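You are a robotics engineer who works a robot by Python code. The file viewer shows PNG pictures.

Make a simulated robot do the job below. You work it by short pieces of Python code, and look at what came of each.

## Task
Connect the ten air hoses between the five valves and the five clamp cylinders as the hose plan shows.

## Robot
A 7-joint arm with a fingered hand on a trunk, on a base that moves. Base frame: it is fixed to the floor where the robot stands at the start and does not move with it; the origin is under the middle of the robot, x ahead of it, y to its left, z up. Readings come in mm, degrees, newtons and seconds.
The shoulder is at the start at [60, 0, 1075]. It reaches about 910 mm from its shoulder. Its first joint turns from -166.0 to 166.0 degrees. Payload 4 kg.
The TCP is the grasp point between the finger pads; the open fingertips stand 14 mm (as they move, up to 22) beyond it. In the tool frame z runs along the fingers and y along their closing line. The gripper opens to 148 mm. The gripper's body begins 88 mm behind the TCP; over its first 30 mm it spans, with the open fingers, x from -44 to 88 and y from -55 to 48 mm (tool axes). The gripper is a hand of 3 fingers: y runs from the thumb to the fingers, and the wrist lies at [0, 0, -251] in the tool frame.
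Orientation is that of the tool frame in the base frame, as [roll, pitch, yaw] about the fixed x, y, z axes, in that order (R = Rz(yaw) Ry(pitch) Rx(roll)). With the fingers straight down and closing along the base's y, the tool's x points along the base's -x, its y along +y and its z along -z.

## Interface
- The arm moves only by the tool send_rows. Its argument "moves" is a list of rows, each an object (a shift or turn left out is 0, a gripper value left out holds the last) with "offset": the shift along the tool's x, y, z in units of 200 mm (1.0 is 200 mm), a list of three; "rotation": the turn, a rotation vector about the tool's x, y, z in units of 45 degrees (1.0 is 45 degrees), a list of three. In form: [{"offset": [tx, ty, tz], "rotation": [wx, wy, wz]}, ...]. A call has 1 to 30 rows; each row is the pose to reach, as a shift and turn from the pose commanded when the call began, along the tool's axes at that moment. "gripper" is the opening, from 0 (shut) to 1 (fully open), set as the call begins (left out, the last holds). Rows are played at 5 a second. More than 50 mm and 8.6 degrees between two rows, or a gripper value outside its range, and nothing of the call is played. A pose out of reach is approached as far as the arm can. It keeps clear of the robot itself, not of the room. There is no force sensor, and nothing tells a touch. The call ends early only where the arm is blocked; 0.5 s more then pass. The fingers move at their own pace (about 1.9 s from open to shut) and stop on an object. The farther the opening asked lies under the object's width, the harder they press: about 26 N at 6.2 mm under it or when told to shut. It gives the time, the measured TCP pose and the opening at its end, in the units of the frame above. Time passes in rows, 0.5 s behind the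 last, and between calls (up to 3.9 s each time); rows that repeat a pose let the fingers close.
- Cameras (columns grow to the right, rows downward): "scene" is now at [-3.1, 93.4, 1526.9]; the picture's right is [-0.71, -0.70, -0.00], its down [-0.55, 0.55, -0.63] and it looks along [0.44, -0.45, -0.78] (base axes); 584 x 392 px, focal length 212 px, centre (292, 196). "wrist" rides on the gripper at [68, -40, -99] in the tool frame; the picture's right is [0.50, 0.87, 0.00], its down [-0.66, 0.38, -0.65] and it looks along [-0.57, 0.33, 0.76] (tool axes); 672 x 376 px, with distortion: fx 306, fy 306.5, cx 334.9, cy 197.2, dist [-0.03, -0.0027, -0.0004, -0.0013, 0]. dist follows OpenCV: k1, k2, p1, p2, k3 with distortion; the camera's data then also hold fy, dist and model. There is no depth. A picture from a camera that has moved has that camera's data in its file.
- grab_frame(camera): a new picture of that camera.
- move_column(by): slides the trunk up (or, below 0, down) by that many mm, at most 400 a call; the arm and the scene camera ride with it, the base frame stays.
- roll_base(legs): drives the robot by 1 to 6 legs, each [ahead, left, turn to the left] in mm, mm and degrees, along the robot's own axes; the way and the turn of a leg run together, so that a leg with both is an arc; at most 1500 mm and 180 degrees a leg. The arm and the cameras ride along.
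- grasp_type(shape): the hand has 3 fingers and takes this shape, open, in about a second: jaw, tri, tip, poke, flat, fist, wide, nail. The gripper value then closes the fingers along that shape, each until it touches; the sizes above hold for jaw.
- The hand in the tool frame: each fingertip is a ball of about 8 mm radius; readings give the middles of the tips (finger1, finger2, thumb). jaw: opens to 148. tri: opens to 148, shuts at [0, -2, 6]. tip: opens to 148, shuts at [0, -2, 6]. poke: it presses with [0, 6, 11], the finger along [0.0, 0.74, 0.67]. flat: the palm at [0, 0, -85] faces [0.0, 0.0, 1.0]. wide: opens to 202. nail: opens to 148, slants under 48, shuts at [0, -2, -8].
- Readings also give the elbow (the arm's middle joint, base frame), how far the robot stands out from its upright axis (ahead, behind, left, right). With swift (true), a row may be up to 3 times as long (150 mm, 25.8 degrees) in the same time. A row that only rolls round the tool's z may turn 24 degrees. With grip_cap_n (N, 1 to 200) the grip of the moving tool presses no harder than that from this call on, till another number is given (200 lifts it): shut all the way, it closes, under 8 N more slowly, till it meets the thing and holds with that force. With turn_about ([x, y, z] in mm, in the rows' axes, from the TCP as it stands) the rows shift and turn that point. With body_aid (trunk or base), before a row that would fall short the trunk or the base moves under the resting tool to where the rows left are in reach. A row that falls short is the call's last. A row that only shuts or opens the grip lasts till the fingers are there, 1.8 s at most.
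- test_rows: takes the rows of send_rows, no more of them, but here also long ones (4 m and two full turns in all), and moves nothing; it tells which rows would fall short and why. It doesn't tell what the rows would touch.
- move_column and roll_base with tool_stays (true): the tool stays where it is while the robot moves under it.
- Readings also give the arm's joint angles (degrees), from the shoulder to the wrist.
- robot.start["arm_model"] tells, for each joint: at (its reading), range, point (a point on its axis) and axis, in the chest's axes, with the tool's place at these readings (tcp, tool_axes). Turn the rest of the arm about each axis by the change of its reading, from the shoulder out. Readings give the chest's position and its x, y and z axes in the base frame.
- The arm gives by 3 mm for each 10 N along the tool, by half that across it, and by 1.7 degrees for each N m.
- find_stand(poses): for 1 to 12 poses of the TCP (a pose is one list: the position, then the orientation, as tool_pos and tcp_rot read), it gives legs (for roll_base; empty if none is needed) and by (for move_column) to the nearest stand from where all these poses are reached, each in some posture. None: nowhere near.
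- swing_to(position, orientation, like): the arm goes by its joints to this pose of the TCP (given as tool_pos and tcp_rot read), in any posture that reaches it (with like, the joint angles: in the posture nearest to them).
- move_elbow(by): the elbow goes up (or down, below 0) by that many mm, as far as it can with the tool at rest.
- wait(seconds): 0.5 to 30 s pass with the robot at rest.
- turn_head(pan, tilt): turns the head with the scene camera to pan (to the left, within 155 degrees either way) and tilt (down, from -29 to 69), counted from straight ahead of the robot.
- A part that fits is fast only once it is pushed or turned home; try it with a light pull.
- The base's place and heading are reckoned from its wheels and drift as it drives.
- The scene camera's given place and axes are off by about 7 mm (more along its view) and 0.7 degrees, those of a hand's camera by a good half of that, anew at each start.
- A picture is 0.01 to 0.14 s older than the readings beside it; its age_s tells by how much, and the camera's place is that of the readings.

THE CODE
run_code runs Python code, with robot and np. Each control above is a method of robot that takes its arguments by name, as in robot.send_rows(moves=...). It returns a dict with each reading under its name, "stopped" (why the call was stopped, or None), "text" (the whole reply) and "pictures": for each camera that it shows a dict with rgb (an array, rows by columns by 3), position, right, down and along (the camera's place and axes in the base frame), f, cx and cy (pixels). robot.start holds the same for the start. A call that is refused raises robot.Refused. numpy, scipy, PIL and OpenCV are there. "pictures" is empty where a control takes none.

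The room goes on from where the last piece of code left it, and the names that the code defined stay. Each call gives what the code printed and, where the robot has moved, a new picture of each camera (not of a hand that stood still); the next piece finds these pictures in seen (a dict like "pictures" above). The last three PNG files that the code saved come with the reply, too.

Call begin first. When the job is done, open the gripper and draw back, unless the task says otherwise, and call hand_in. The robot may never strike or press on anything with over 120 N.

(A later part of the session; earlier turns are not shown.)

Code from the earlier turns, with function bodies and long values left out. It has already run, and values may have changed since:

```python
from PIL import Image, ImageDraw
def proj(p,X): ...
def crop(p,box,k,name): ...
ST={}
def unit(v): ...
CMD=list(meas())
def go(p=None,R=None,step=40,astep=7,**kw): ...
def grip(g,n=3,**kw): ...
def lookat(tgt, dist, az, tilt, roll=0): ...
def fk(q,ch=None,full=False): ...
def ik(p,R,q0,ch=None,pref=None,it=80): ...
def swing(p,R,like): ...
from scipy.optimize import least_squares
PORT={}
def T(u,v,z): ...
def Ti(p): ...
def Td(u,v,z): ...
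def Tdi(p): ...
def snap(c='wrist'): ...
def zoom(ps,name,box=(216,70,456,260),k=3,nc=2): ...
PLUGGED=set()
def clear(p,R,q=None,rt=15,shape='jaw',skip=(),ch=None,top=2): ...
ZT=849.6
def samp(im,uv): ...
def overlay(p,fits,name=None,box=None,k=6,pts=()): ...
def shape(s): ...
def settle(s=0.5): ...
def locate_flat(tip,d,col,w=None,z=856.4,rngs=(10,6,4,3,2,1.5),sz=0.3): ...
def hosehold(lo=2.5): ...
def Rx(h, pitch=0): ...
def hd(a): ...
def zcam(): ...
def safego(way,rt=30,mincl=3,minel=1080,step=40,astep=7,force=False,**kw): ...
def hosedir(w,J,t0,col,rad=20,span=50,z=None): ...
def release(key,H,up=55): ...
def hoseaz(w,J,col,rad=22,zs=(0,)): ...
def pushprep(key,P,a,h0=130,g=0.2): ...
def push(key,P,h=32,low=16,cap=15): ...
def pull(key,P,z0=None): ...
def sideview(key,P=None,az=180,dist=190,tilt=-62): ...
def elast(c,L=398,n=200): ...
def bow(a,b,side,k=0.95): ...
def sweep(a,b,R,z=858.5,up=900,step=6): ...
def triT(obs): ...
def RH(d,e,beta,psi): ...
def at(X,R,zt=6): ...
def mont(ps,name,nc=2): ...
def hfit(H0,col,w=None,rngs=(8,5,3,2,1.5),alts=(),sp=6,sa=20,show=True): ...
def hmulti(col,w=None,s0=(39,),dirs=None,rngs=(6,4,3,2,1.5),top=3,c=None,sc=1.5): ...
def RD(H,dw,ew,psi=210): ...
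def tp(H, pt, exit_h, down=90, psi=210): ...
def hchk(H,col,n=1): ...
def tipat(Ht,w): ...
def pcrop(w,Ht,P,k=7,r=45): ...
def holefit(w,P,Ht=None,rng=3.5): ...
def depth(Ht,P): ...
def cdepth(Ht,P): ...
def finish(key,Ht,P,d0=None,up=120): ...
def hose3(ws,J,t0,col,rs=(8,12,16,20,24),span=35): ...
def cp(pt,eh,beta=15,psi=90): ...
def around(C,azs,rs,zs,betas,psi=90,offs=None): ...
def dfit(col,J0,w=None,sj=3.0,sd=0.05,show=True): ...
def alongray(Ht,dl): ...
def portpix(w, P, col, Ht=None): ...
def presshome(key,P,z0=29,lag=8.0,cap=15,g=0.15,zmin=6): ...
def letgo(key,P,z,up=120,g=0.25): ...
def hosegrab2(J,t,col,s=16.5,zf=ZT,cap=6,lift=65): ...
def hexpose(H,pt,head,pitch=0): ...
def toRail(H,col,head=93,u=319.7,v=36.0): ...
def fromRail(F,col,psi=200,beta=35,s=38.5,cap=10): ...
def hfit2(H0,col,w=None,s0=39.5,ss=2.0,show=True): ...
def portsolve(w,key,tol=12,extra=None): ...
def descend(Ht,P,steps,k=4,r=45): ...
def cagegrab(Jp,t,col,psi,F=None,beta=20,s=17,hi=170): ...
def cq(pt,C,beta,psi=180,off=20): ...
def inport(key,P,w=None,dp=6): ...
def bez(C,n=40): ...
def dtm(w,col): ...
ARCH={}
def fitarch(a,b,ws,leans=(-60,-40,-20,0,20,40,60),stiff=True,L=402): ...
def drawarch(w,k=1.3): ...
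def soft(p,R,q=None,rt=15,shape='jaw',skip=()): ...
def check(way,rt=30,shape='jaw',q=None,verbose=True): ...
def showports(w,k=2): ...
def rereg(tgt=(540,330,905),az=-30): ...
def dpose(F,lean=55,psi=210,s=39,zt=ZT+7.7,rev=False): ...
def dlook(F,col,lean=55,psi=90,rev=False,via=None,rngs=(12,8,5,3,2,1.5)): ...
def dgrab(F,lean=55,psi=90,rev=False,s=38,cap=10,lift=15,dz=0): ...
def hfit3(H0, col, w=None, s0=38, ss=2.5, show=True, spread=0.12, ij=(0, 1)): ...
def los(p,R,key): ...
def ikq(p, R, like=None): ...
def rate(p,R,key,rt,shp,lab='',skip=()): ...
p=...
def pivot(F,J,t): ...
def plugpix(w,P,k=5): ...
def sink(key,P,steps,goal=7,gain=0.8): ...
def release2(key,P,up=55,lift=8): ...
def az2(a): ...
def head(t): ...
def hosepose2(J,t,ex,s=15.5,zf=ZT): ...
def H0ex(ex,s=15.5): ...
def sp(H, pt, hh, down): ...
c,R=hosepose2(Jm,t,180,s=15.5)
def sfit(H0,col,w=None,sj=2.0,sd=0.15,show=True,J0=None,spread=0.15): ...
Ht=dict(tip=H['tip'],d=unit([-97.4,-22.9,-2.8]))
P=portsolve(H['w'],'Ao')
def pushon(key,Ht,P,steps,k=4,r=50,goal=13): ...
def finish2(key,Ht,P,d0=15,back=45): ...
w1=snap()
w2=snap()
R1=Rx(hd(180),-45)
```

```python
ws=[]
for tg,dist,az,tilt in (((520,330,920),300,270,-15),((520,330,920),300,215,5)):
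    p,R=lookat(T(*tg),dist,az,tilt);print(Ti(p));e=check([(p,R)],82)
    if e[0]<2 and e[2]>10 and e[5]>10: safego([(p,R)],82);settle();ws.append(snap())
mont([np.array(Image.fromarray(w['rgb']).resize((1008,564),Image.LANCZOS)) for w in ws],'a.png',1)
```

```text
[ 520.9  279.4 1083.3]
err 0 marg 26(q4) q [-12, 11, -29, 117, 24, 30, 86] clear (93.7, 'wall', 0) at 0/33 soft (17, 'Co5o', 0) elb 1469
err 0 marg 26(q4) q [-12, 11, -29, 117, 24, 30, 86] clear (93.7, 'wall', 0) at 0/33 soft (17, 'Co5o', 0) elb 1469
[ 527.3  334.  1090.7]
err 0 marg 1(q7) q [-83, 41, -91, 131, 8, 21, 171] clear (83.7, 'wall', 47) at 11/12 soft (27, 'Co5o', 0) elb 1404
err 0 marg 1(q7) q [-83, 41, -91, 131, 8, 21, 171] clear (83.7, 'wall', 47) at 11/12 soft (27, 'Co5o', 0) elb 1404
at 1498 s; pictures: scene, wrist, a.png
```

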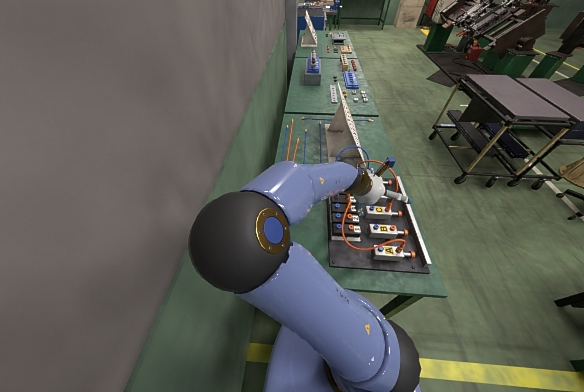

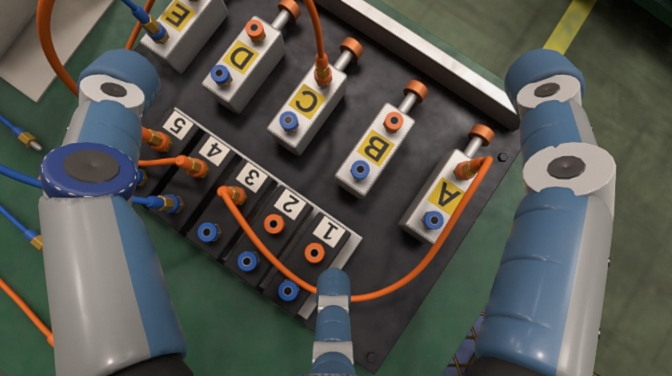

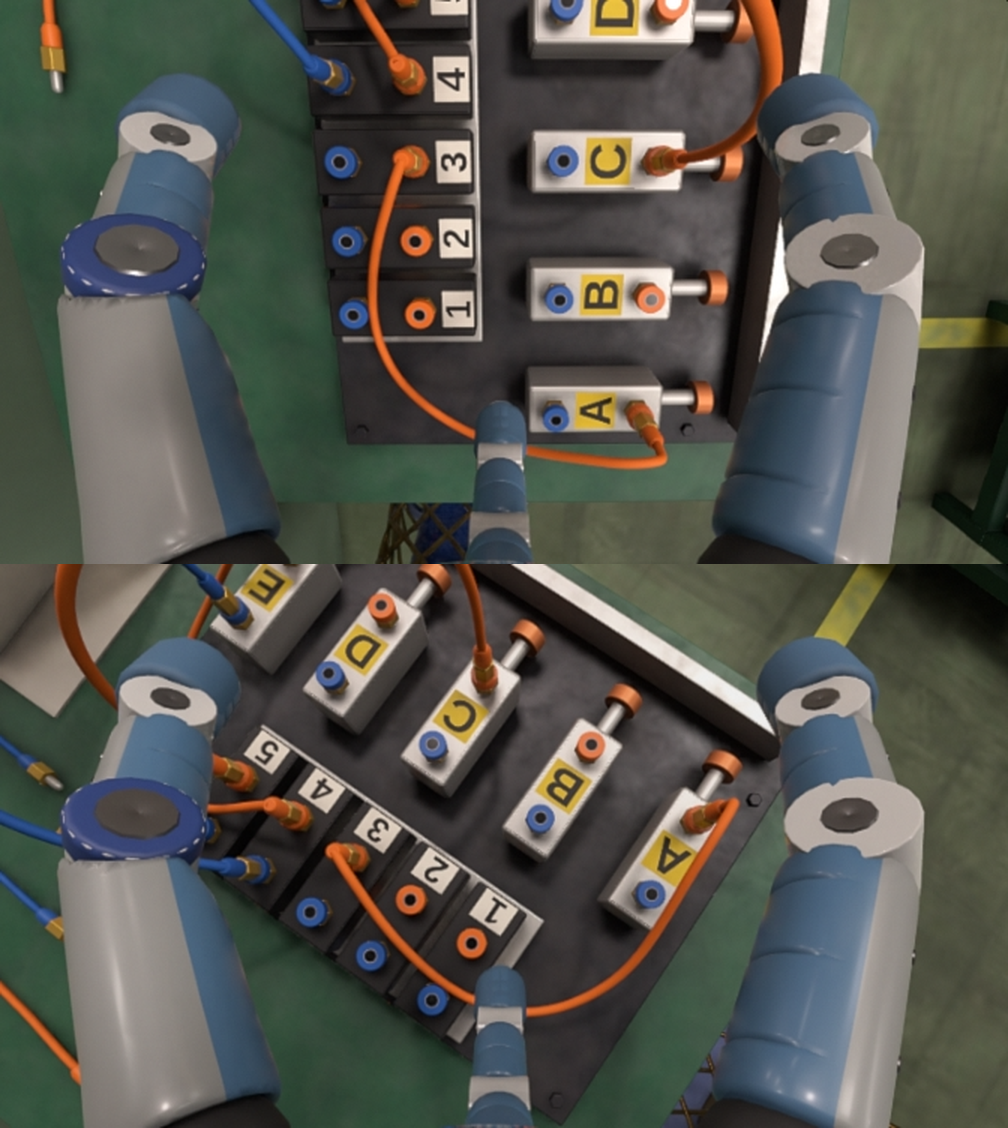

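```python
def fitcurve(a,b,ws,init,stiff=True,L=402):
    col=a[1];A,B=PORT[a]+[0,0,30],PORT[b]+[0,0,30];Y=np.array([A]+[T(*p) for p in init]+[B]);s_=np.r_[0,np.cumsum(np.linalg.norm(np.diff(Y,axis=0),axis=1))];s_/=s_[-1]
    from scipy.interpolate import CubicSpline
    Y=CubicSpline(s_,Y)(np.linspace(0,1,40));M=bez(np.eye(6),40);C0=np.linalg.lstsq(M[:,1:5],Y-M[:,[0]]*A-M[:,[5]]*B,rcond=None)[0]
    for cap in (14,6):
        def f(z,cap=cap):
            C=np.vstack([A,z.reshape(4,3),B]);Q=bez(C);ds=np.linalg.norm(np.diff(Q,axis=0),axis=1);r=[(ds-L/39)/1.2,np.diff(Q,2,axis=0).ravel()/2]
            if stiff: r.append(unit(C[1]-A)[:2]/0.3)
            for w in ws:
                uv=proj(w,Q);H_,W_=w['rgb'].shape[:2];ins=(uv[:,0]>1)&(uv[:,0]<W_-2)&(uv[:,1]>1)&(uv[:,1]<H_-2)&((Q-w['position'])@w['along']>10)
                d=np.where(ins,samp(dtm(w,col),np.clip(uv,1,[W_-2,H_-2])[None])[0],cap);r.append(np.sqrt(2)*cap/3*np.sqrt(d*d/(d*d+cap*cap/4)))
            return np.concatenate(r)
        s=least_squares(f,C0.ravel(),x_scale=10,max_nfev=40,jac=(lambda z,f=f:np.stack([(f(z+0.7*np.eye(12)[i])-f(z-0.7*np.eye(12)[i]))/1.4 for i in range(12)],1)));C0=s.x.reshape(4,3)
    Q=Ti(bez(np.vstack([A,C0,B])));ARCH[a+b]=Q;print(a,b,'cost %.0f'%s.cost,Q[[3,6,10,13,20,26,33]].round().tolist());return Q
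s=snap('scene')
Q=fitcurve('Ao','3o',ws+[s],[(425,432,975),(480,445,970),(560,430,940),(603,350,925)])
```

```text
Ao 3o cost 101 [[440.0, 421.0, 966.0], [464.0, 424.0, 964.0], [500.0, 431.0, 945.0], [529.0, 432.0, 926.0], [587.0, 410.0, 892.0], [612.0, 361.0, 883.0], [603.0, 287.0, 899.0]]
at 1498 s; pictures: none, as the robot has not moved
```

```python
ARCH['Ao3o'][:,2]=np.maximum(ARCH['Ao3o'][:,2],905)
print(ARCH['Eb4b'][::3].round().tolist());print(ARCH['Co5o'][::3].round().tolist())
safego([(T(600,350,1130),Rx(hd(-80))),(T(760,330,1050),Rx(hd(-20)))],82,step=35,astep=8);print(ST['joint angles'])
shape('jaw');grip(0.15,n=4)
LH={'B2':(767,84,90),'B3':(679,-15,90),'B1':(890,47,90),'O3':(861,-33,90),'O2':(850,187,85)}
for k,(u,v,h) in LH.items():
    for lean in (40,50,60):
        Fk=dict(tip=T(u,v,856.4),d=hd(h));p,R=dpose(Fk,lean,90,rev=True)
        print(k,lean,end=' ');check([(T(780,230,960),R),(p+[0,0,50],R),(p+[0,0,4],R)],20)
```

```text
[[482.0, 65.0, 945.0], [485.0, 61.0, 975.0], [493.0, 53.0, 1005.0], [509.0, 47.0, 1032.0], [532.0, 45.0, 1053.0], [558.0, 50.0, 1065.0], [586.0, 61.0, 1070.0], [611.0, 77.0, 1067.0], [630.0, 98.0, 1056.0], [641.0, 120.0, 1040.0], [643.0, 143.0, 1019.0], [637.0, 163.0, 996.0], [627.0, 181.0, 970.0], [622.0, 195.0, 945.0]]
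[[420.0, 245.0, 945.0], [424.0, 245.0, 975.0], [425.0, 244.0, 1008.0], [428.0, 238.0, 1040.0], [439.0, 227.0, 1066.0], [456.0, 211.0, 1085.0], [479.0, 194.0, 1095.0], [505.0, 176.0, 1095.0], [530.0, 162.0, 1085.0], [551.0, 152.0, 1066.0], [567.0, 149.0, 1039.0], [575.0, 149.0, 1008.0], [577.0, 150.0, 975.0], [577.0, 145.0, 945.0]]
err 0 marg 2(q7) q [-148, -41, -108, 102, -42, 69, 73] clear (102.4, 'wall', 47) at 0/33 soft - elb 1394
[-147.8, -41.7, -107.1, 102.6, -42.7, 69.2, 73.6]
B2 40 err 45 marg 1(q1) q [-163, -82, -117, 73, 64, -48, 75] clear (0.2, 'table', 0) at 42/43 soft (25, 'Eb4b', 40) elb 1178
B2 50 err 12 marg 1(q1) q [-163, -80, -124, 81, 45, -46, 97] clear (-0.2, 'table', 0) at 42/43 soft (23, 'Eb4b', 40) elb 1188
B2 60 err 2 marg 1(q1) q [-163, -81, -127, 86, 26, -51, 114] clear (-0.5, 'table', 0) at 42/43 soft (23, 'Eb4b', 40) elb 1177
B3 40 err 113 marg 1(q1) q [-163, -83, -122, 39, 93, -38, 38] clear (0.2, 'table', 0) at 47/48 soft (-15, 'Eb4b', 40) elb 1169
B3 50 err 51 marg 1(q1) q [-163, -83, -128, 52, 68, -28, 67] clear (-0.2, 'table', 0) at 47/48 soft (-25, 'Eb4b', 54) elb 1167
B3 60 err 31 marg 1(q1) q [-163, -83, -133, 60, 34, -28, 104] clear (-0.5, 'table', 0) at 47/48 soft (-25, 'Eb4b', 40) elb 1164
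B1 40 err 241 marg 1(q1) q [-163, -83, -109, 57, 62, -56, 71] clear (0.2, 'table', 0) at 45/46 soft - elb 1177
B1 50 err 220 marg 1(q1) q [-163, -83, -113, 65, 46, -55, 87] clear (-0.2, 'table', 0) at 45/46 soft - elb 1175
B1 60 err 218 marg 1(q1) q [-163, -83, -117, 70, 30, -57, 101] clear (-0.5, 'table', 0) at 45/46 soft - elb 1172
O3 40 err 363 marg 1(q1) q [-163, -83, -112, 33, 75, -49, 53] clear (0.2, 'table', 0) at 47/48 soft - elb 1175
O3 50 err 332 marg 1(q1) q [-163, -83, -116, 42, 58, -43, 71] clear (-0.2, 'table', 0) at 47/48 soft (22, 'Eb4b', 54) elb 1173
O3 60 err 318 marg 1(q1) q [-163, -83, -119, 48, 37, -43, 91] clear (-0.5, 'table', 0) at 47/48 soft (7, 'Eb4b', 54) elb 1171
O2 40 err 55 marg 1(q1) q [-163, -83, -110, 92, 53, -69, 97] clear (0.2, 'table', 0) at 40/41 soft - elb 1177
O2 50 err 53 marg 1(q1) q [-163, -83, -114, 97, 39, -73, 108] clear (-0.2, 'table', 0) at 40/41 soft - elb 1174
O2 60 err 77 marg 1(q1) q [-163, -83, -119, 100, 27, -79, 117] clear (-0.5, 'table', 0) at 40/41 soft - elb 1171
at 1506 s; pictures: scene, wrist
```

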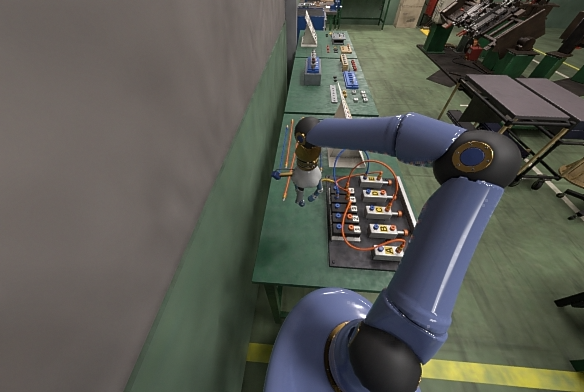

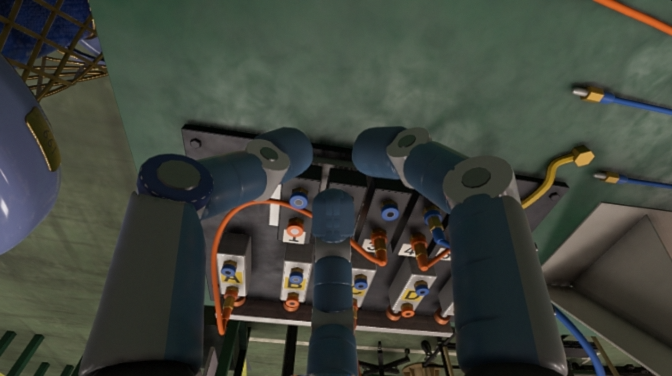

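```python
safego([(T(720,360,1150),Rx(hd(-20)))],20,step=30)
q0=np.array(ST['joint angles']);q1,e,a=ik(CMD[0],CMD[1],np.array([-20,15,0,105,0,60,80.]),None,it=100);print(q0,q1.round(),e,a)
for f_ in np.linspace(0,1,7):
    q=q0+(q1-q0)*f_;p,R=fk(q)[:2];print(Ti(p).round(),clear(p,R,q,20,'jaw',top=1),soft(p,R,q,20)[0])
```

```text
err 0 marg 19(q1) q [-132, -32, -93, 101, -33, 79, 65] clear (113.1, 'wall', 40) at 0/5 soft - elb 1401
[-130.9  -31.9  -92.6  101.   -32.5   78.9   64.5] [-12.   9.   3. 101.  -0.  71.  35.] 6.140630945992018e-06 1.2268086128194963e-06
[ 720.  361. 1151.] [(145.3, 'wall', 40)] (242, 'Eb4b', 12)
[ 704.  368. 1216.] [(166.7, 'wall', 40)] (272, 'Co5o', 12)
[ 701.  380. 1254.] [(166.5, 'wall', 40)] (296, 'Co5o', 12)
[ 710.  385. 1261.] [(152.6, 'wall', 40)] (309, 'Co5o', 12)
[ 719.  380. 1240.] [(138.5, 'wall', 40)] (301, 'Co5o', 12)
[ 723.  370. 1198.] [(134.8, 'wall', 40)] (278, 'Co5o', 12)
[ 720.  360. 1150.] [(145.1, 'wall', 40)] (240, 'Eb4b', 12)
at 1507 s; pictures: scene, wrist
```

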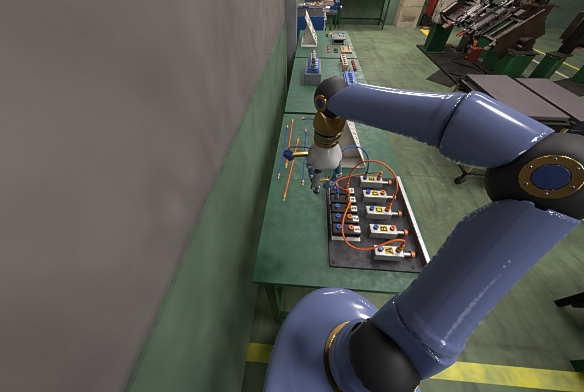

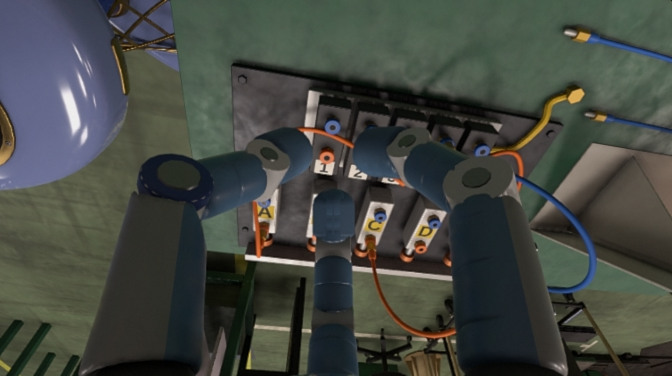

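```python
swing(CMD[0].copy(),CMD[1].copy(),q1)
for k,(u,v,h) in LH.items():
    for lean in (40,50,60):
        Fk=dict(tip=T(u,v,856.4),d=hd(h));p,R=dpose(Fk,lean,90,rev=True)
        print(k,lean,end=' ');check([(T(780,230,960),R),(p+[0,0,50],R),(p+[0,0,4],R)],20)
```

```text
pos [810.8, 108.2, 1150.6] rot [179.9, 0.1, -38.9] q [-12.2, 8.8, 3.0, 100.5, -0.5, 70.8, 35.1] elb [832.9, 427.0, 1473.1] gap 22.1 chest [860.1, 568.3, 1147.7] t 1510.8
B2 40 err 0 marg 23(q4) q [-7, 64, 14, 73, 98, -19, 84] clear (0.2, 'table', 0) at 42/43 soft (25, 'Eb4b', 40) elb 1265
B2 50 err 0 marg 1(q5) q [-40, 70, -37, 81, 152, 12, 69] clear (-0.2, 'table', 0) at 42/43 soft (23, 'Eb4b', 40) elb 1237
B2 60 err 4 marg 1(q5) q [-56, 89, -64, 86, 162, 26, 92] clear (-28.8, 'wall', 47) at 32/43 soft (23, 'Eb4b', 40) elb 1136
B3 40 err 0 marg 23(q4) q [4, 85, 38, 32, 119, -32, 29] clear (0.2, 'table', 0) at 47/48 soft (-15, 'Eb4b', 40) elb 1148
B3 50 err 0 marg 1(q5) q [-4, 76, 4, 51, 117, -7, 63] clear (-0.2, 'table', 0) at 47/48 soft (-22, 'Eb4b', 40) elb 1195
B3 60 err 4 marg 1(q5) q [-32, 91, -61, 60, 147, 22, 97] clear (-28.8, 'wall', 47) at 32/48 soft (-25, 'Eb4b', 40) elb 1125
B1 40 err 0 marg 23(q4) q [-17, 82, 29, 36, 111, -38, 58] clear (0.2, 'table', 0) at 45/46 soft - elb 1162
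B1 50 err 0 marg 1(q5) q [-37, 78, -26, 52, 154, -12, 64] clear (-0.2, 'table', 0) at 45/46 soft - elb 1186
B1 60 err 4 marg 1(q5) q [-51, 87, -52, 59, 150, 0, 95] clear (-28.8, 'wall', 47) at 32/46 soft - elb 1144
O3 40 err 75 marg 6(q4) q [-9, 91, 44, 25, 105, -40, 44] clear (0.2, 'table', 0) at 47/48 soft - elb 1097
O3 50 err 43 marg 1(q5) q [-14, 89, 25, 27, 109, -28, 59] clear (-0.2, 'table', 0) at 47/48 soft - elb 1090
O3 60 err 11 marg 1(q5) q [-21, 99, 2, 8, 124, -24, 62] clear (-28.8, 'wall', 47) at 32/48 soft - elb 1057
O2 40 err 0 marg 22(q4) q [-30, 55, -2, 91, 88, -20, 121] clear (0.2, 'table', 0) at 40/41 soft - elb 1311
O2 50 err 0 marg 1(q5) q [-66, 71, -49, 97, 163, 9, 80] clear (-0.2, 'table', 0) at 40/41 soft - elb 1234
O2 60 err 2 marg 1(q5) q [-78, 89, -64, 99, 163, 15, 103] clear (-29.7, 'wall', 47) at 34/41 soft - elb 1137
at 1511 s; pictures: scene, wrist
```

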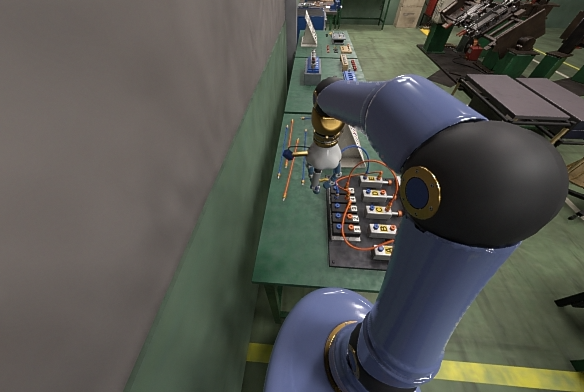

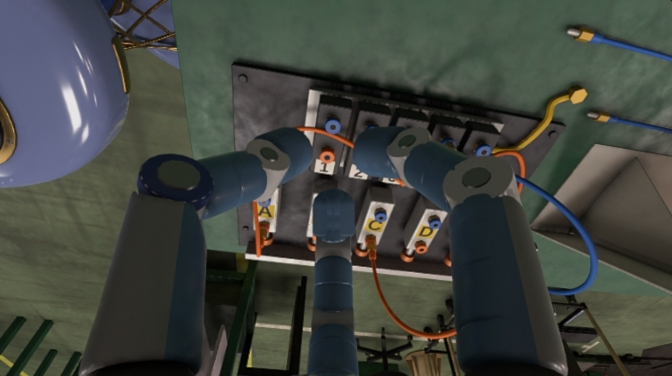

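```python
def dway(Fk,lean,psi=90):
    p,R=dpose(Fk,lean,psi,rev=True);_,R0=dpose(Fk,5,psi,rev=True);_,R1=dpose(Fk,lean*0.6,psi,rev=True);u=Ti(p)[0]
    return [(T(min(max(u,770),820),280,1020),R0),(T(min(max(u,760),850),160,950),R1),(p+[0,0,45],R)],p,R
for k,(u,v,h) in LH.items():
    for lean in (28,34,40):
        Fk=dict(tip=T(u,v,856.4),d=hd(h));way,p,R=dway(Fk,lean)
        print(k,lean,end=' ');check(way+[(p+[0,0,4],R)],20)
```

```text
B2 28 err 0 marg 1(q7) q [-33, 74, -43, 58, 52, 36, 169] clear (0.8, 'table', 0) at 45/46 soft (25, 'Eb4b', 40) elb 1215
B2 34 err 0 marg 1(q7) q [-35, 71, -39, 66, 57, 24, 162] clear (0.5, 'table', 0) at 45/46 soft (25, 'Eb4b', 40) elb 1232
B2 40 err 0 marg 1(q7) q [-33, 67, -30, 73, 61, 11, 151] clear (0.2, 'table', 0) at 45/46 soft (23, 'Eb4b', 40) elb 1250
B3 28 err 43 marg 1(q7) q [-17, 92, -70, 24, 76, 53, 164] clear (0.8, 'table', 0) at 50/51 soft (1, 'Eb4b', 40) elb 1117
B3 34 err 18 marg 1(q7) q [-18, 92, -67, 26, 75, 45, 168] clear (0.5, 'table', 0) at 50/51 soft (-2, 'Eb4b', 40) elb 1116
B3 40 err 0 marg 1(q7) q [-17, 86, -44, 32, 55, 31, 168] clear (0.2, 'table', 0) at 50/51 soft (-8, 'Eb4b', 40) elb 1145
B1 28 err 32 marg 1(q7) q [-29, 96, -96, 12, 88, 58, 171] clear (0.8, 'table', 0) at 47/48 soft - elb 1115
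B1 34 err 29 marg 1(q7) q [-32, 97, -99, 16, 90, 53, 171] clear (0.5, 'table', 0) at 47/48 soft - elb 1110
B1 40 err 18 marg 1(q7) q [-43, 98, -91, 36, 90, 44, 171] clear (0.2, 'table', 0) at 47/48 soft - elb 1100
O3 28 err 99 marg 1(q7) q [-33, 98, -89, 28, 88, 54, 164] clear (0.8, 'table', 0) at 50/51 soft - elb 1102
O3 34 err 76 marg 1(q7) q [-25, 99, -94, 11, 83, 49, 171] clear (0.5, 'table', 0) at 50/51 soft - elb 1098
O3 40 err 64 marg 1(q7) q [-31, 101, -94, 23, 88, 42, 164] clear (0.2, 'table', 0) at 50/51 soft - elb 1088
O2 28 err 2 marg 1(q7) q [-65, 85, -74, 81, 89, 48, 166] clear (0.8, 'table', 0) at 44/45 soft - elb 1168
O2 34 err 1 marg 1(q7) q [-67, 81, -68, 87, 90, 36, 162] clear (0.5, 'table', 0) at 44/45 soft - elb 1186
O2 40 err 1 marg 1(q7) q [-67, 76, -61, 91, 95, 23, 153] clear (0.2, 'table', 0) at 45/46 soft - elb 1210
at 1511 s; pictures: none, as the robot has not moved
```

```python
for k,(u,v,h) in LH.items():
    for lean in (30,40):
        Fk=dict(tip=T(u,v,856.4),d=hd(h));way,p,R=dway(Fk,lean,210)
        print(k,lean,end=' ');check(way+[(p+[0,0,4],R)],20)
```

```text
B2 30 err 0 marg 46(q4) q [-18, 66, -7, 61, -4, 24, 80] clear (0.7, 'table', 12) at 21/22 soft - elb 1251
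B2 40 err 0 marg 46(q4) q [-24, 64, -15, 73, -6, 6, 88] clear (0.2, 'table', 12) at 21/22 soft - elb 1265
B3 30 err 25 marg 1(q4) q [-5, 94, 0, 3, -3, 53, 66] clear (0.7, 'table', 12) at 26/27 soft (10, 'Eb4b', 54) elb 1090
B3 40 err 0 marg 30(q4) q [-6, 82, -2, 32, -6, 26, 70] clear (0.2, 'table', 12) at 26/27 soft (-7, 'Eb4b', 39) elb 1160
B1 30 err 18 marg 2(q4) q [-24, 93, -3, 4, -10, 55, 89] clear (-14.4, 'wall', 40) at 21/24 soft - elb 1094
B1 40 err 0 marg 34(q4) q [-30, 80, -15, 36, -11, 29, 100] clear (-14.4, 'wall', 40) at 21/24 soft - elb 1169
O3 30 err 77 marg 1(q4) q [-18, 85, 1, 20, -13, 45, 85] clear (0.7, 'table', 12) at 26/27 soft - elb 1100
O3 40 err 54 marg 1(q4) q [-17, 87, 7, 20, -29, 36, 94] clear (0.2, 'table', 12) at 26/27 soft - elb 1089
O2 30 err 0 marg 46(q4) q [-38, 57, -17, 83, -11, 16, 106] clear (0.7, 'table', 12) at 20/21 soft - elb 1302
O2 40 err 0 marg 46(q4) q [-51, 60, -32, 91, -13, 3, 119] clear (0.2, 'table', 12) at 21/22 soft - elb 1288
at 1511 s; pictures: none, as the robot has not moved
```

```python
Fk=dict(tip=T(767,84,856.4),d=hd(90));way,p,R=dway(Fk,33,210)
safego(way[:2],20,step=30);settle();w0=snap()
F0=locate_flat(Fk['tip'],Fk['d'],'b',w=w0,z=856.4,rngs=(12,8,5,3,2,1.5),sz=0.5)
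p,R=dpose(F0,33,210,rev=True);safego([(p+[0,0,35],R)],20,step=20);settle();w=snap()
F1=locate_flat(F0['tip'],F0['d'],'b',w=w,z=856.4,rngs=(8,5,3,2,1.5),sz=0.5);mont([F0['img'],F1['img']],'a.png',2)
```

```text
err 0 marg 46(q4) q [-20, 44, -5, 87, -4, 31, 80] clear (83.0, 'table', 12) at 14/15 soft - elb 1367
plug [764.7  85.7 855.1] [  0.8 100.   -0.6] score 44.9 52
err 0 marg 57(q2) q [-20, 61, -9, 67, -4, 21, 81] clear (31.6, 'table', 12) at 5/6 soft - elb 1279
plug [761.4  84.8 855.4] [48.2 87.6 -0.2] score 4.5 5
at 1516 s; pictures: scene, wrist, a.png
```

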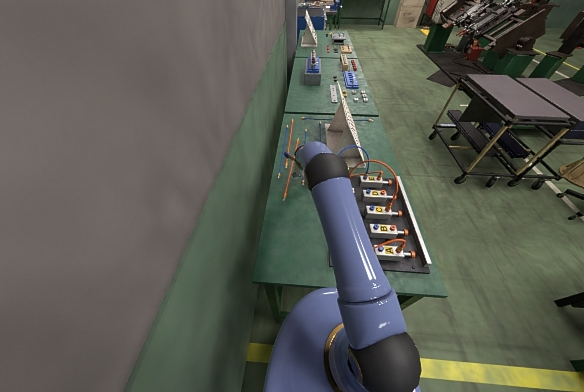

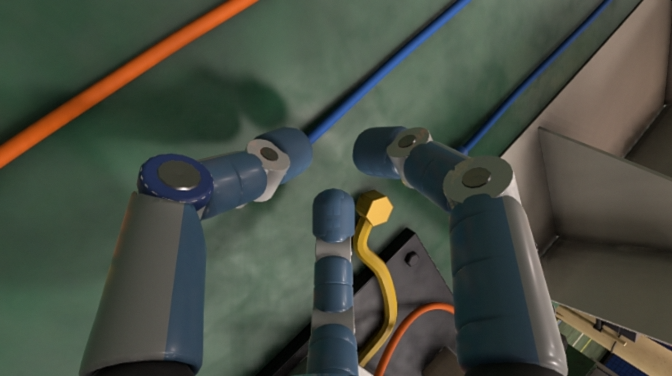

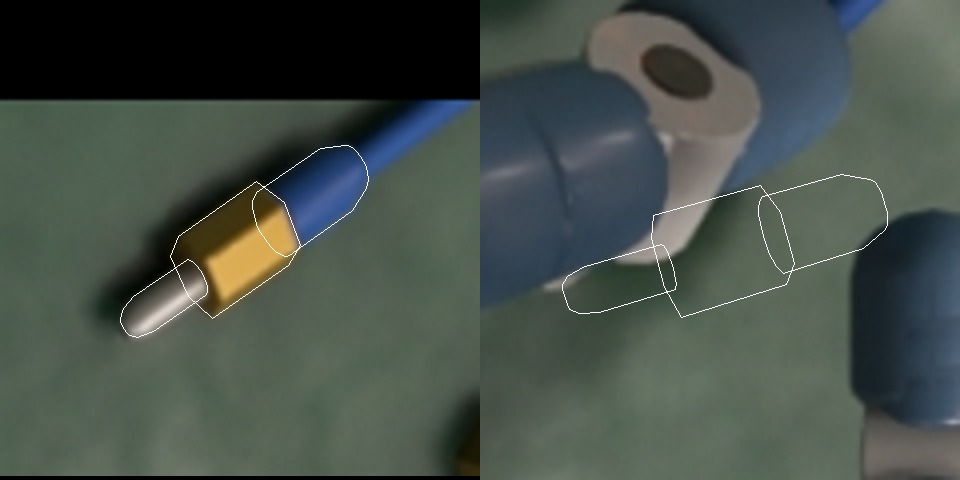

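```python
safego([(p+[0,0,30]+55*F0['d'],R)],20,step=20);settle();w=snap()
F1=locate_flat(F0['tip'],F0['d'],'b',w=w,z=856.4,rngs=(8,5,3,2,1.5),sz=0.5);Image.fromarray(F1['img']).save('b.png')
if F1['score']>50:
    p,R=dpose(F1,33,210,s=38,rev=True);go(p+[0,0,22],R,step=15);w2=dgrab(F1,33,210,rev=True,s=38,cap=10,lift=6)
```

```text
err 0 marg 60(q2) q [-25, 54, -13, 84, -3, 11, 83] clear (26.2, 'table', 12) at 2/3 soft - elb 1293
plug [765.7  85.6 855.2] [  0.6 100.    0.5] score 36.5 40
at 1518 s; pictures: scene, wrist, b.png
```

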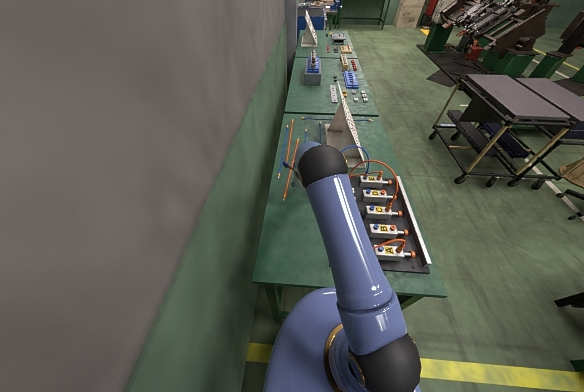

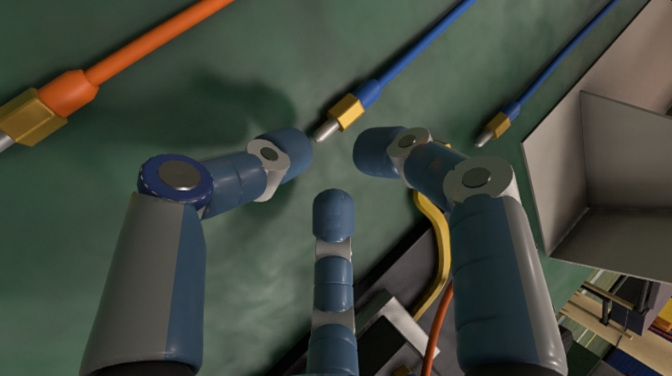

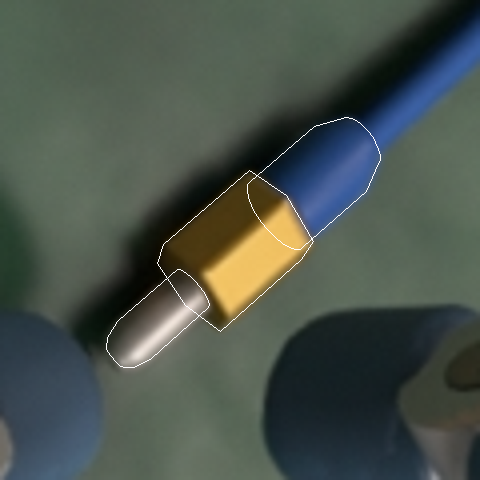

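```python
p,R=dpose(F1,33,210,s=38,rev=True);go(p+[0,0,25],R,step=15);w2=dgrab(F1,33,210,rev=True,s=38,cap=10,lift=5,dz=0.5)
```

```text
lag [1.5 1.5 3. ] [[16.1, 8.8, 6.0], [-16.1, 8.9, 5.9], [0.4, -18.2, 5.8]]
(8.8, [[2.7, 1.0, 3.5], [-8.4, 7.2, 4.2], [0.1, -11.2, 5.1]])
lag [ 0.2 -0.3  1.9]
6.4 [[4.3, 2.7, 3.8], [-8.9, 5.8, 5.2], [0.3, -10.9, 5.0]]
at 1525 s; pictures: scene, wrist, a.png
```

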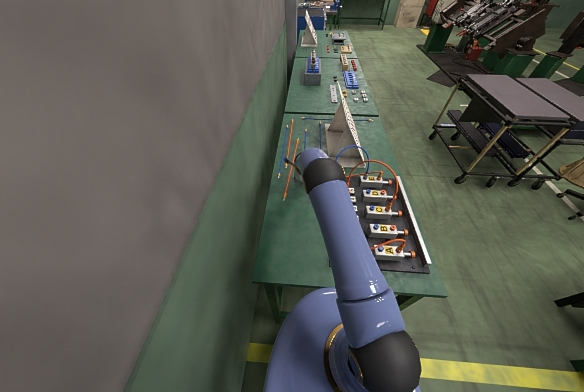

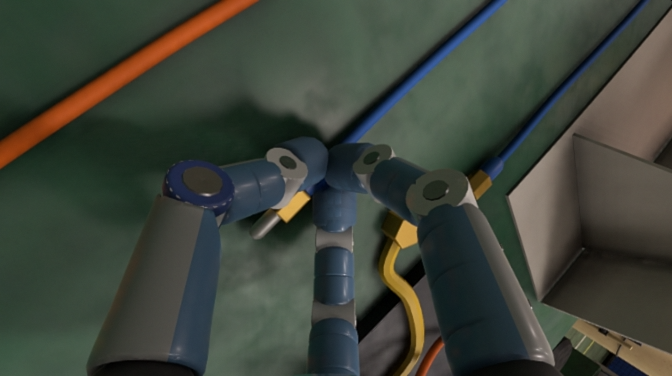

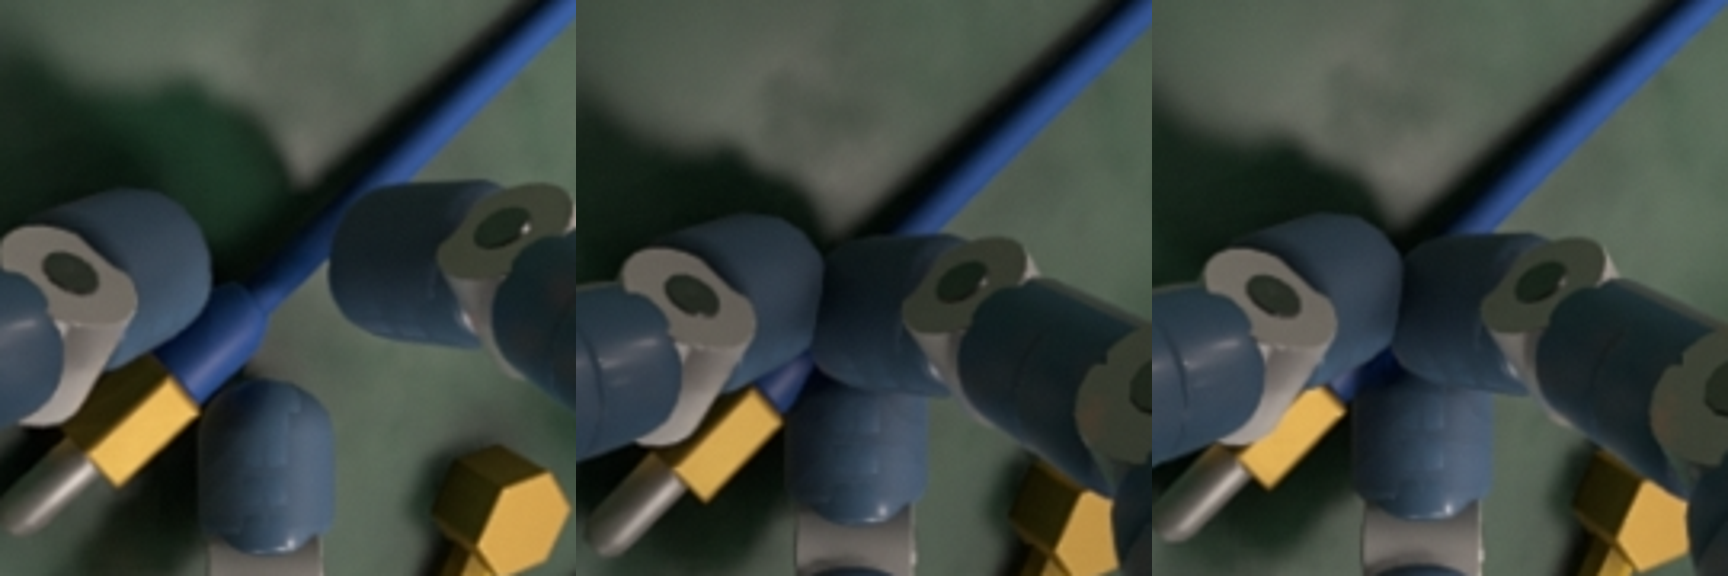

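```python
def dragto(F,way_uv,step=14,dz=0):
    R=CMD[1].copy();off=CMD[0]-F['tip'];ws=[]
    for u,v in way_uv:
        safego([(T(u,v,Ti(F['tip'])[2]+dz)+off,R)],13,step=step,mincl=-1);ws.append(snap());print(ST['finger_gap'],ST['fingertips'])
    return ws
ws=dragto(F1,[(766,130),(770,360)])
go(CMD[0]-[0,0,3.5],step=2);grip(0.15,n=4);go(CMD[0]+[0,0,30],step=8);settle();zoom(ws+[snap()],'a.png',(200,70,430,280),2.5,3)
```

```text
err 0 marg 57(q2) q [-24, 58, -13, 81, -2, 10, 82] clear (4.0, 'table', 12) at 0/2 soft - elb 1279
0.0 [[4.5, 3.6, 5.9], [-10.0, 8.3, 6.1], [0.1, -9.1, 6.7]]
err 0 marg 16(q4) q [-50, 41, -25, 131, 7, -17, 87] clear (4.0, 'table', 12) at 0/10 soft - elb 1309
0.0 [[2.9, 3.5, 5.7], [-7.8, 7.7, 6.4], [-0.3, -7.8, 6.6]]
at 1535 s; pictures: scene, wrist, a.png
```

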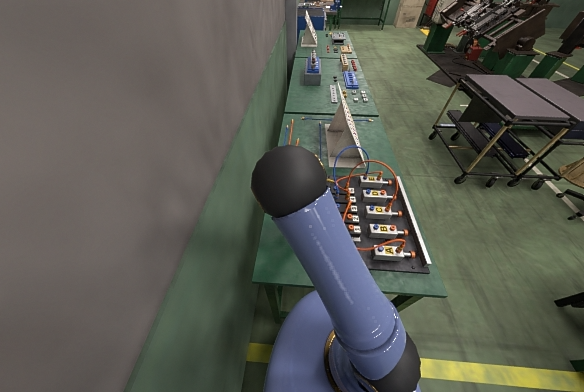

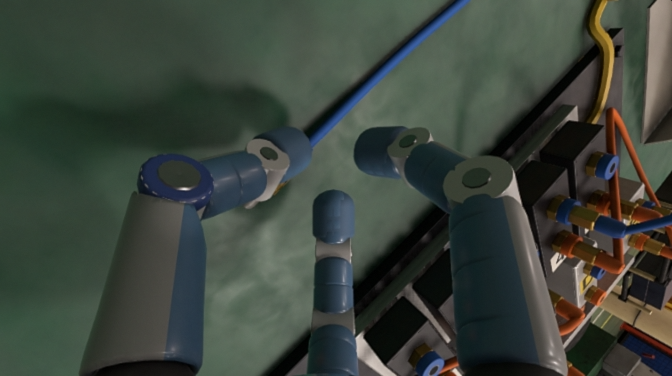

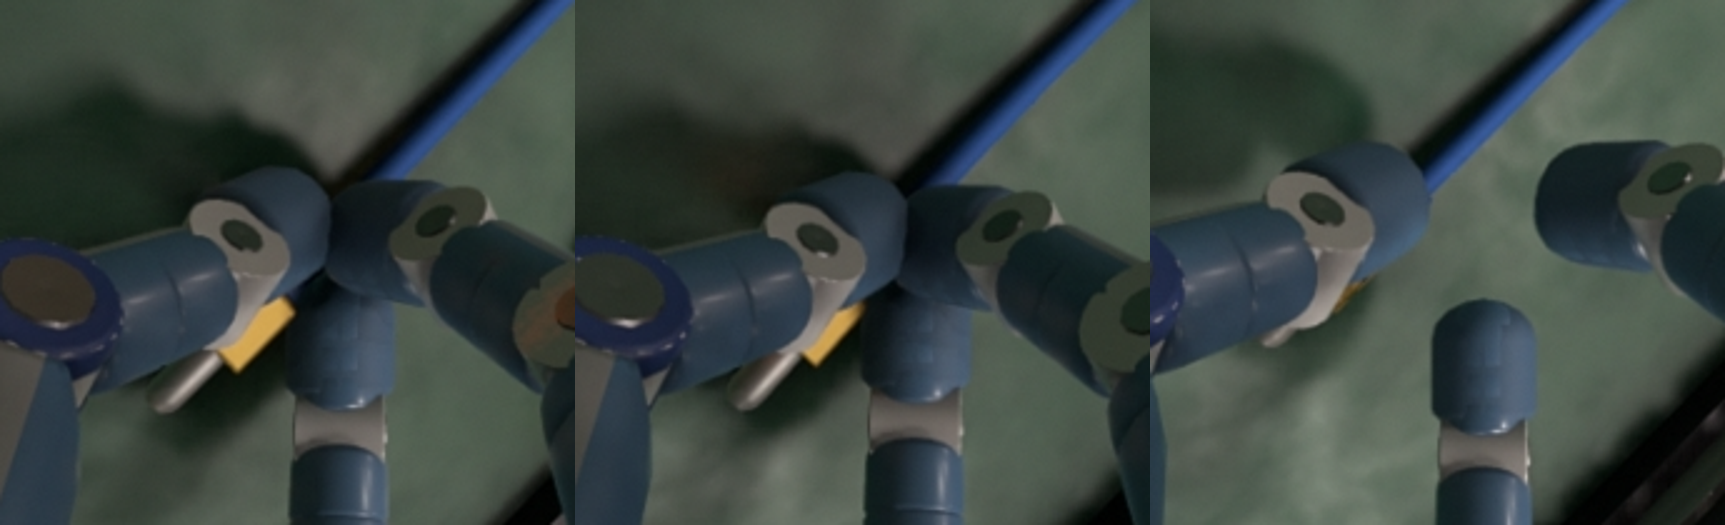

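```python
def look2(tip,d,t,col,ex=180,rngs=(12,8,5,3,2,1.5),back=45):
    # view with the plug in front of the fingers
    J=tip-46*unit(d);c,R=hosepose2(J,t,ex);x=R[:,0];y=R[:,1]
    safego([(tip-25*d+[0,0,24]-(30*unit(0.87*x-0.5*y)),R)],20,step=25,gripper=0.16);settle()
    F=locate_flat(tip,d,col,z=856.3,rngs=rngs,sz=0.6);J=F['tip']-46*F['d'];t=hosedir(F['w'],J,t,col)
    F['img']=overlay(F['w'],[F],k=4,pts=[J,J-20*t]);print('J',Ti(J),'t',Tdi(t*100));return F,J,t
def grab180(J,t,col,ex=180,s=15.5,cap=8,lift=50,zf=ZT):
    c,R=hosepose2(J,t,ex,s=s,zf=zf)
    safego([(c+[0,0,20],R)],20,step=15,gripper=0.16);go(c+[0,0,-2],R,step=7);w0=snap()
    grip(0.0,n=7,grip_cap_n=cap);w1=snap();print('closed',ST['finger_gap'],ST['fingertips'])
    go(c+[0,0,20],R,step=6);go(c+[0,0,lift],R,step=10);settle(1);hosehold(0.5);w2=snap()
    zoom([w0,w1,w2],'a.png',(210,120,400,330),3,3);return w2
safego([(T(775,330,950),Rx(hd(-90)))],20,step=25);shape('nail');grip(0.16,n=3)
F,J,t=look2(T(770,362,856.4),hd(90),hd(90),'b');Image.fromarray(F['img']).save('b.png')
```

```text
err 0 marg 17(q4) q [-39, 33, -23, 107, 18, 44, 96] clear (34.5, 'table', 12) at 0/9 soft - elb 1407
err 0 marg 31(q4) q [-34, 37, -17, 116, 20, 30, 92] clear (30.9, 'table', 0) at 3/4 soft - elb 1396
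plug [769.4 356.4 855.7] [-4.4 99.8  4. ] score 93.5 115
hose not seen
J [771.4 310.5 853.8] t [  0. 100.   0.]
at 1543 s; pictures: scene, wrist, b.png
```

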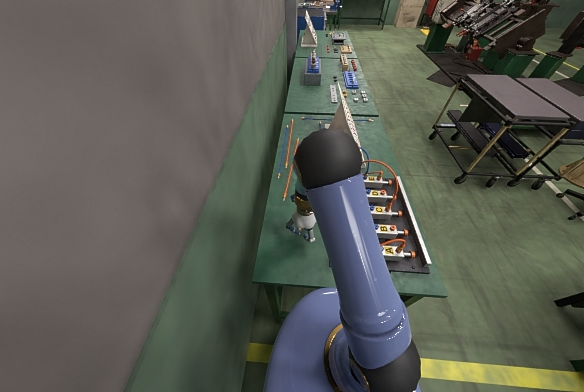

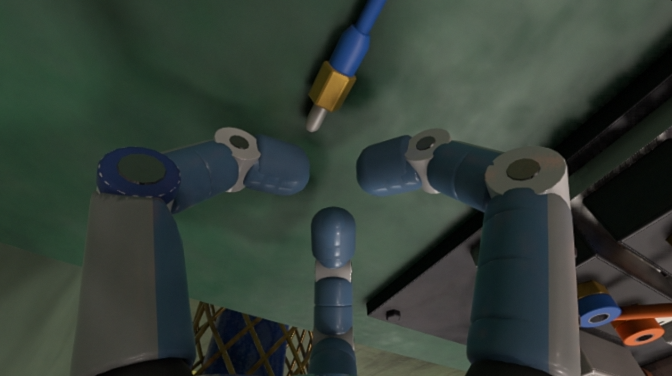

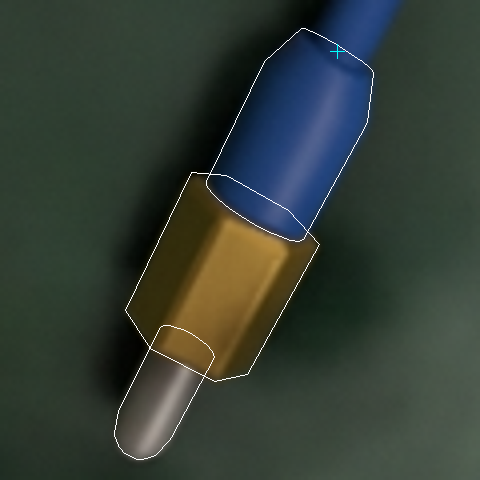

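```python
t=unit(F['d']*[1,1,0]);w2=grab180(J,t,'b',s=17)
H=sfit(H0ex(180,18),'b',w2,sd=0.3);Image.fromarray(H['img']).save('b.png')
```

```text
err 0 marg 36(q4) q [-31, 46, -16, 99, 20, 37, 91] clear (19.2, 'table', 0) at 2/3 soft - elb 1356
closed 7.1 [[11.0, 5.6, -8.1], [-8.2, 5.7, -8.3], [0.5, -11.5, -7.6]]
gap 6.2 [[11.0, 5.6, -8.1], [-8.2, 5.7, -8.3], [0.5, -11.5, -7.6]]
hold tip [-63.3 -11.8  -4.6] J [-18.   -4.3  -5.6] d [-98.6 -16.3   2.1] world [11.9 99.3 -1.6] score 57.0 68 sd [0.7 0.2 0.5] gap 6.2
at 1550 s; pictures: scene, wrist, a.png, b.png
```

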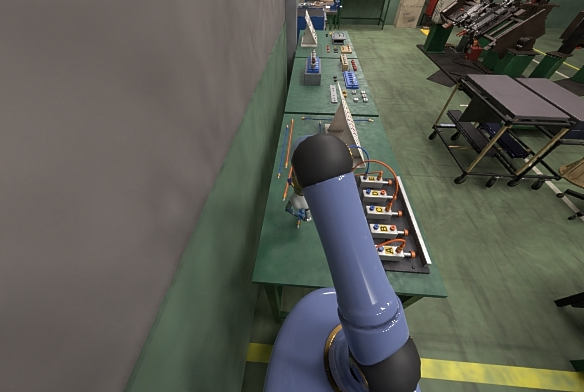

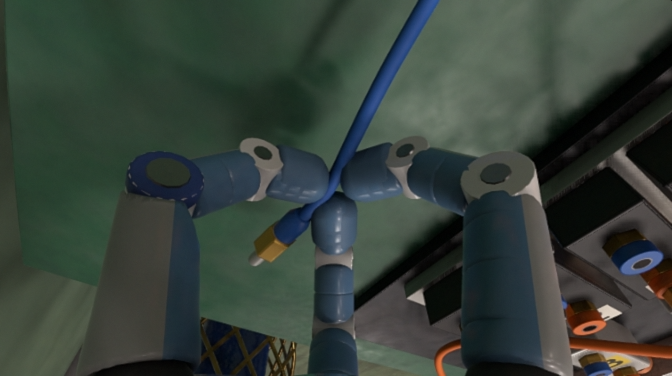

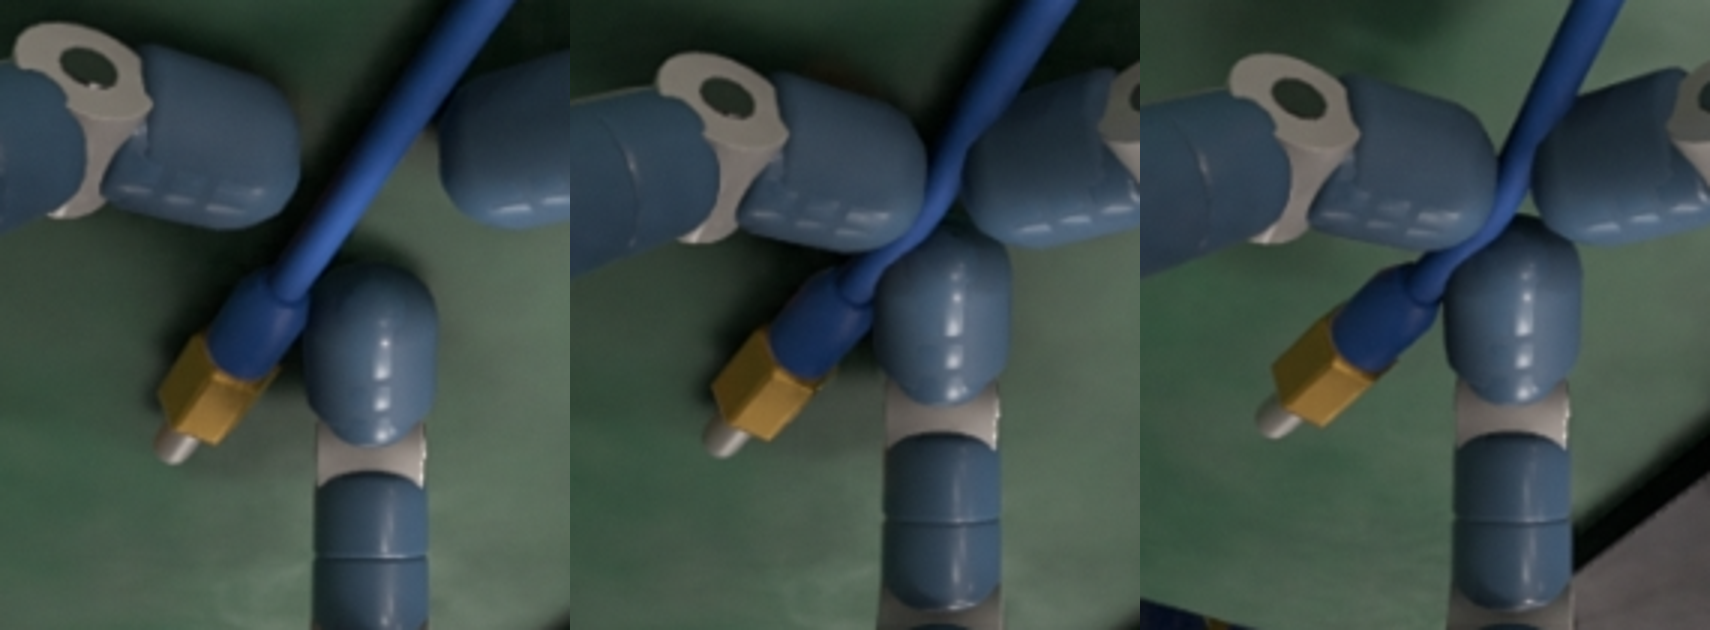

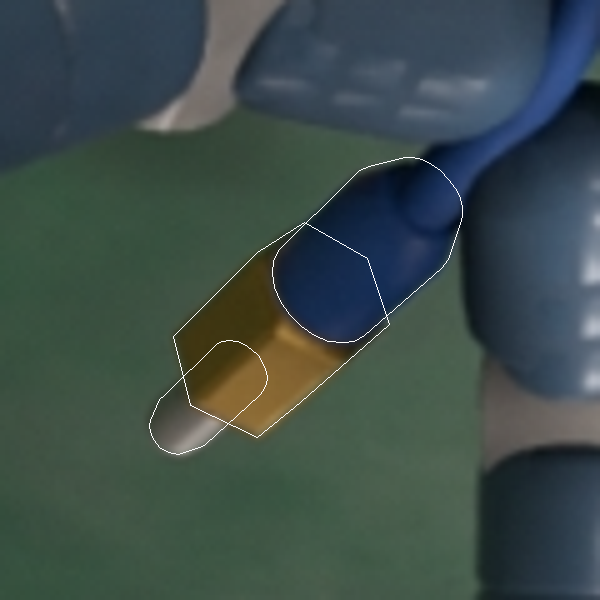

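```python
def tract(J0,pts,L=379):
    J=np.array(J0,float);out=[]
    for a,b in zip(pts[:-1],pts[1:]):
        for f_ in np.linspace(0,1,50):
            g=np.array(a)+(np.array(b,float)-a)*f_;e=J-g;J=g+e/np.linalg.norm(e)*L
        out.append((b,J.round(),round(np.degrees(np.arctan2(-e[1],-e[0])))))
    return out
for o in tract((767,-87),[(772,293),(720,420),(680,530),(760,520),(852,480)]): print(o)
def gpose(u,v,z,h,tilt=0):
    # grip point at (u,v,z), plug heading h, plug tipped up by tilt
    R=Rx(hd(h+180),tilt);return (T(u,v,z)-R@np.array([0,-4,-6.]),R)
way=[gpose(720,420,890,100,12),gpose(680,530,895,100,30),gpose(760,520,890,88,20),gpose(850,478,875,72,0)]
check(way,12,'nail')
```

```text
((720, 420), array([760.,  43.]), 96)
((680, 530), array([744., 156.]), 100)
((760, 520), array([746., 141.]), 88)
((852, 480), array([742., 117.]), 73)
err 0 marg 17(q4) q [-57, 34, -19, 128, 29, 22, 122] clear (19.5, 'table', 0) at 20/21 soft - elb 1379
at 1550 s; pictures: none, as the robot has not moved
```

```python
way=[gpose(720,410,890,100,10),gpose(672,508,895,101,28),gpose(770,502,888,87,15),gpose(858,468,872,72,0)]
safego(way,12,step=14,astep=4);print(ST['finger_gap']);w0=snap()
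go(gpose(858,468,856.5,72,0)[0],step=5);grip(0.16,n=4);go(CMD[0]+[0,0,25],step=7);settle();w1=snap();go(CMD[0]+[0,0,50],step=15)
safego([(T(760,170,900),Rx(hd(-107)))],20,step=30);settle();w=snap();s=snap('scene')
mont([w0['rgb'],w1['rgb']],'b.png',2);crop(s,(240,140,440,300),5,'a.png')
```

```text
err 0 marg 17(q4) q [-57, 36, -19, 125, 29, 24, 122] clear (16.5, 'table', 0) at 19/20 soft - elb 1379
6.2
err 0 marg 25(q4) q [-26, 61, -25, 64, 25, 60, 108] clear (50.5, 'table', 0) at 12/13 soft - elb 1284
at 1567 s; pictures: scene, wrist, b.png, a.png
```

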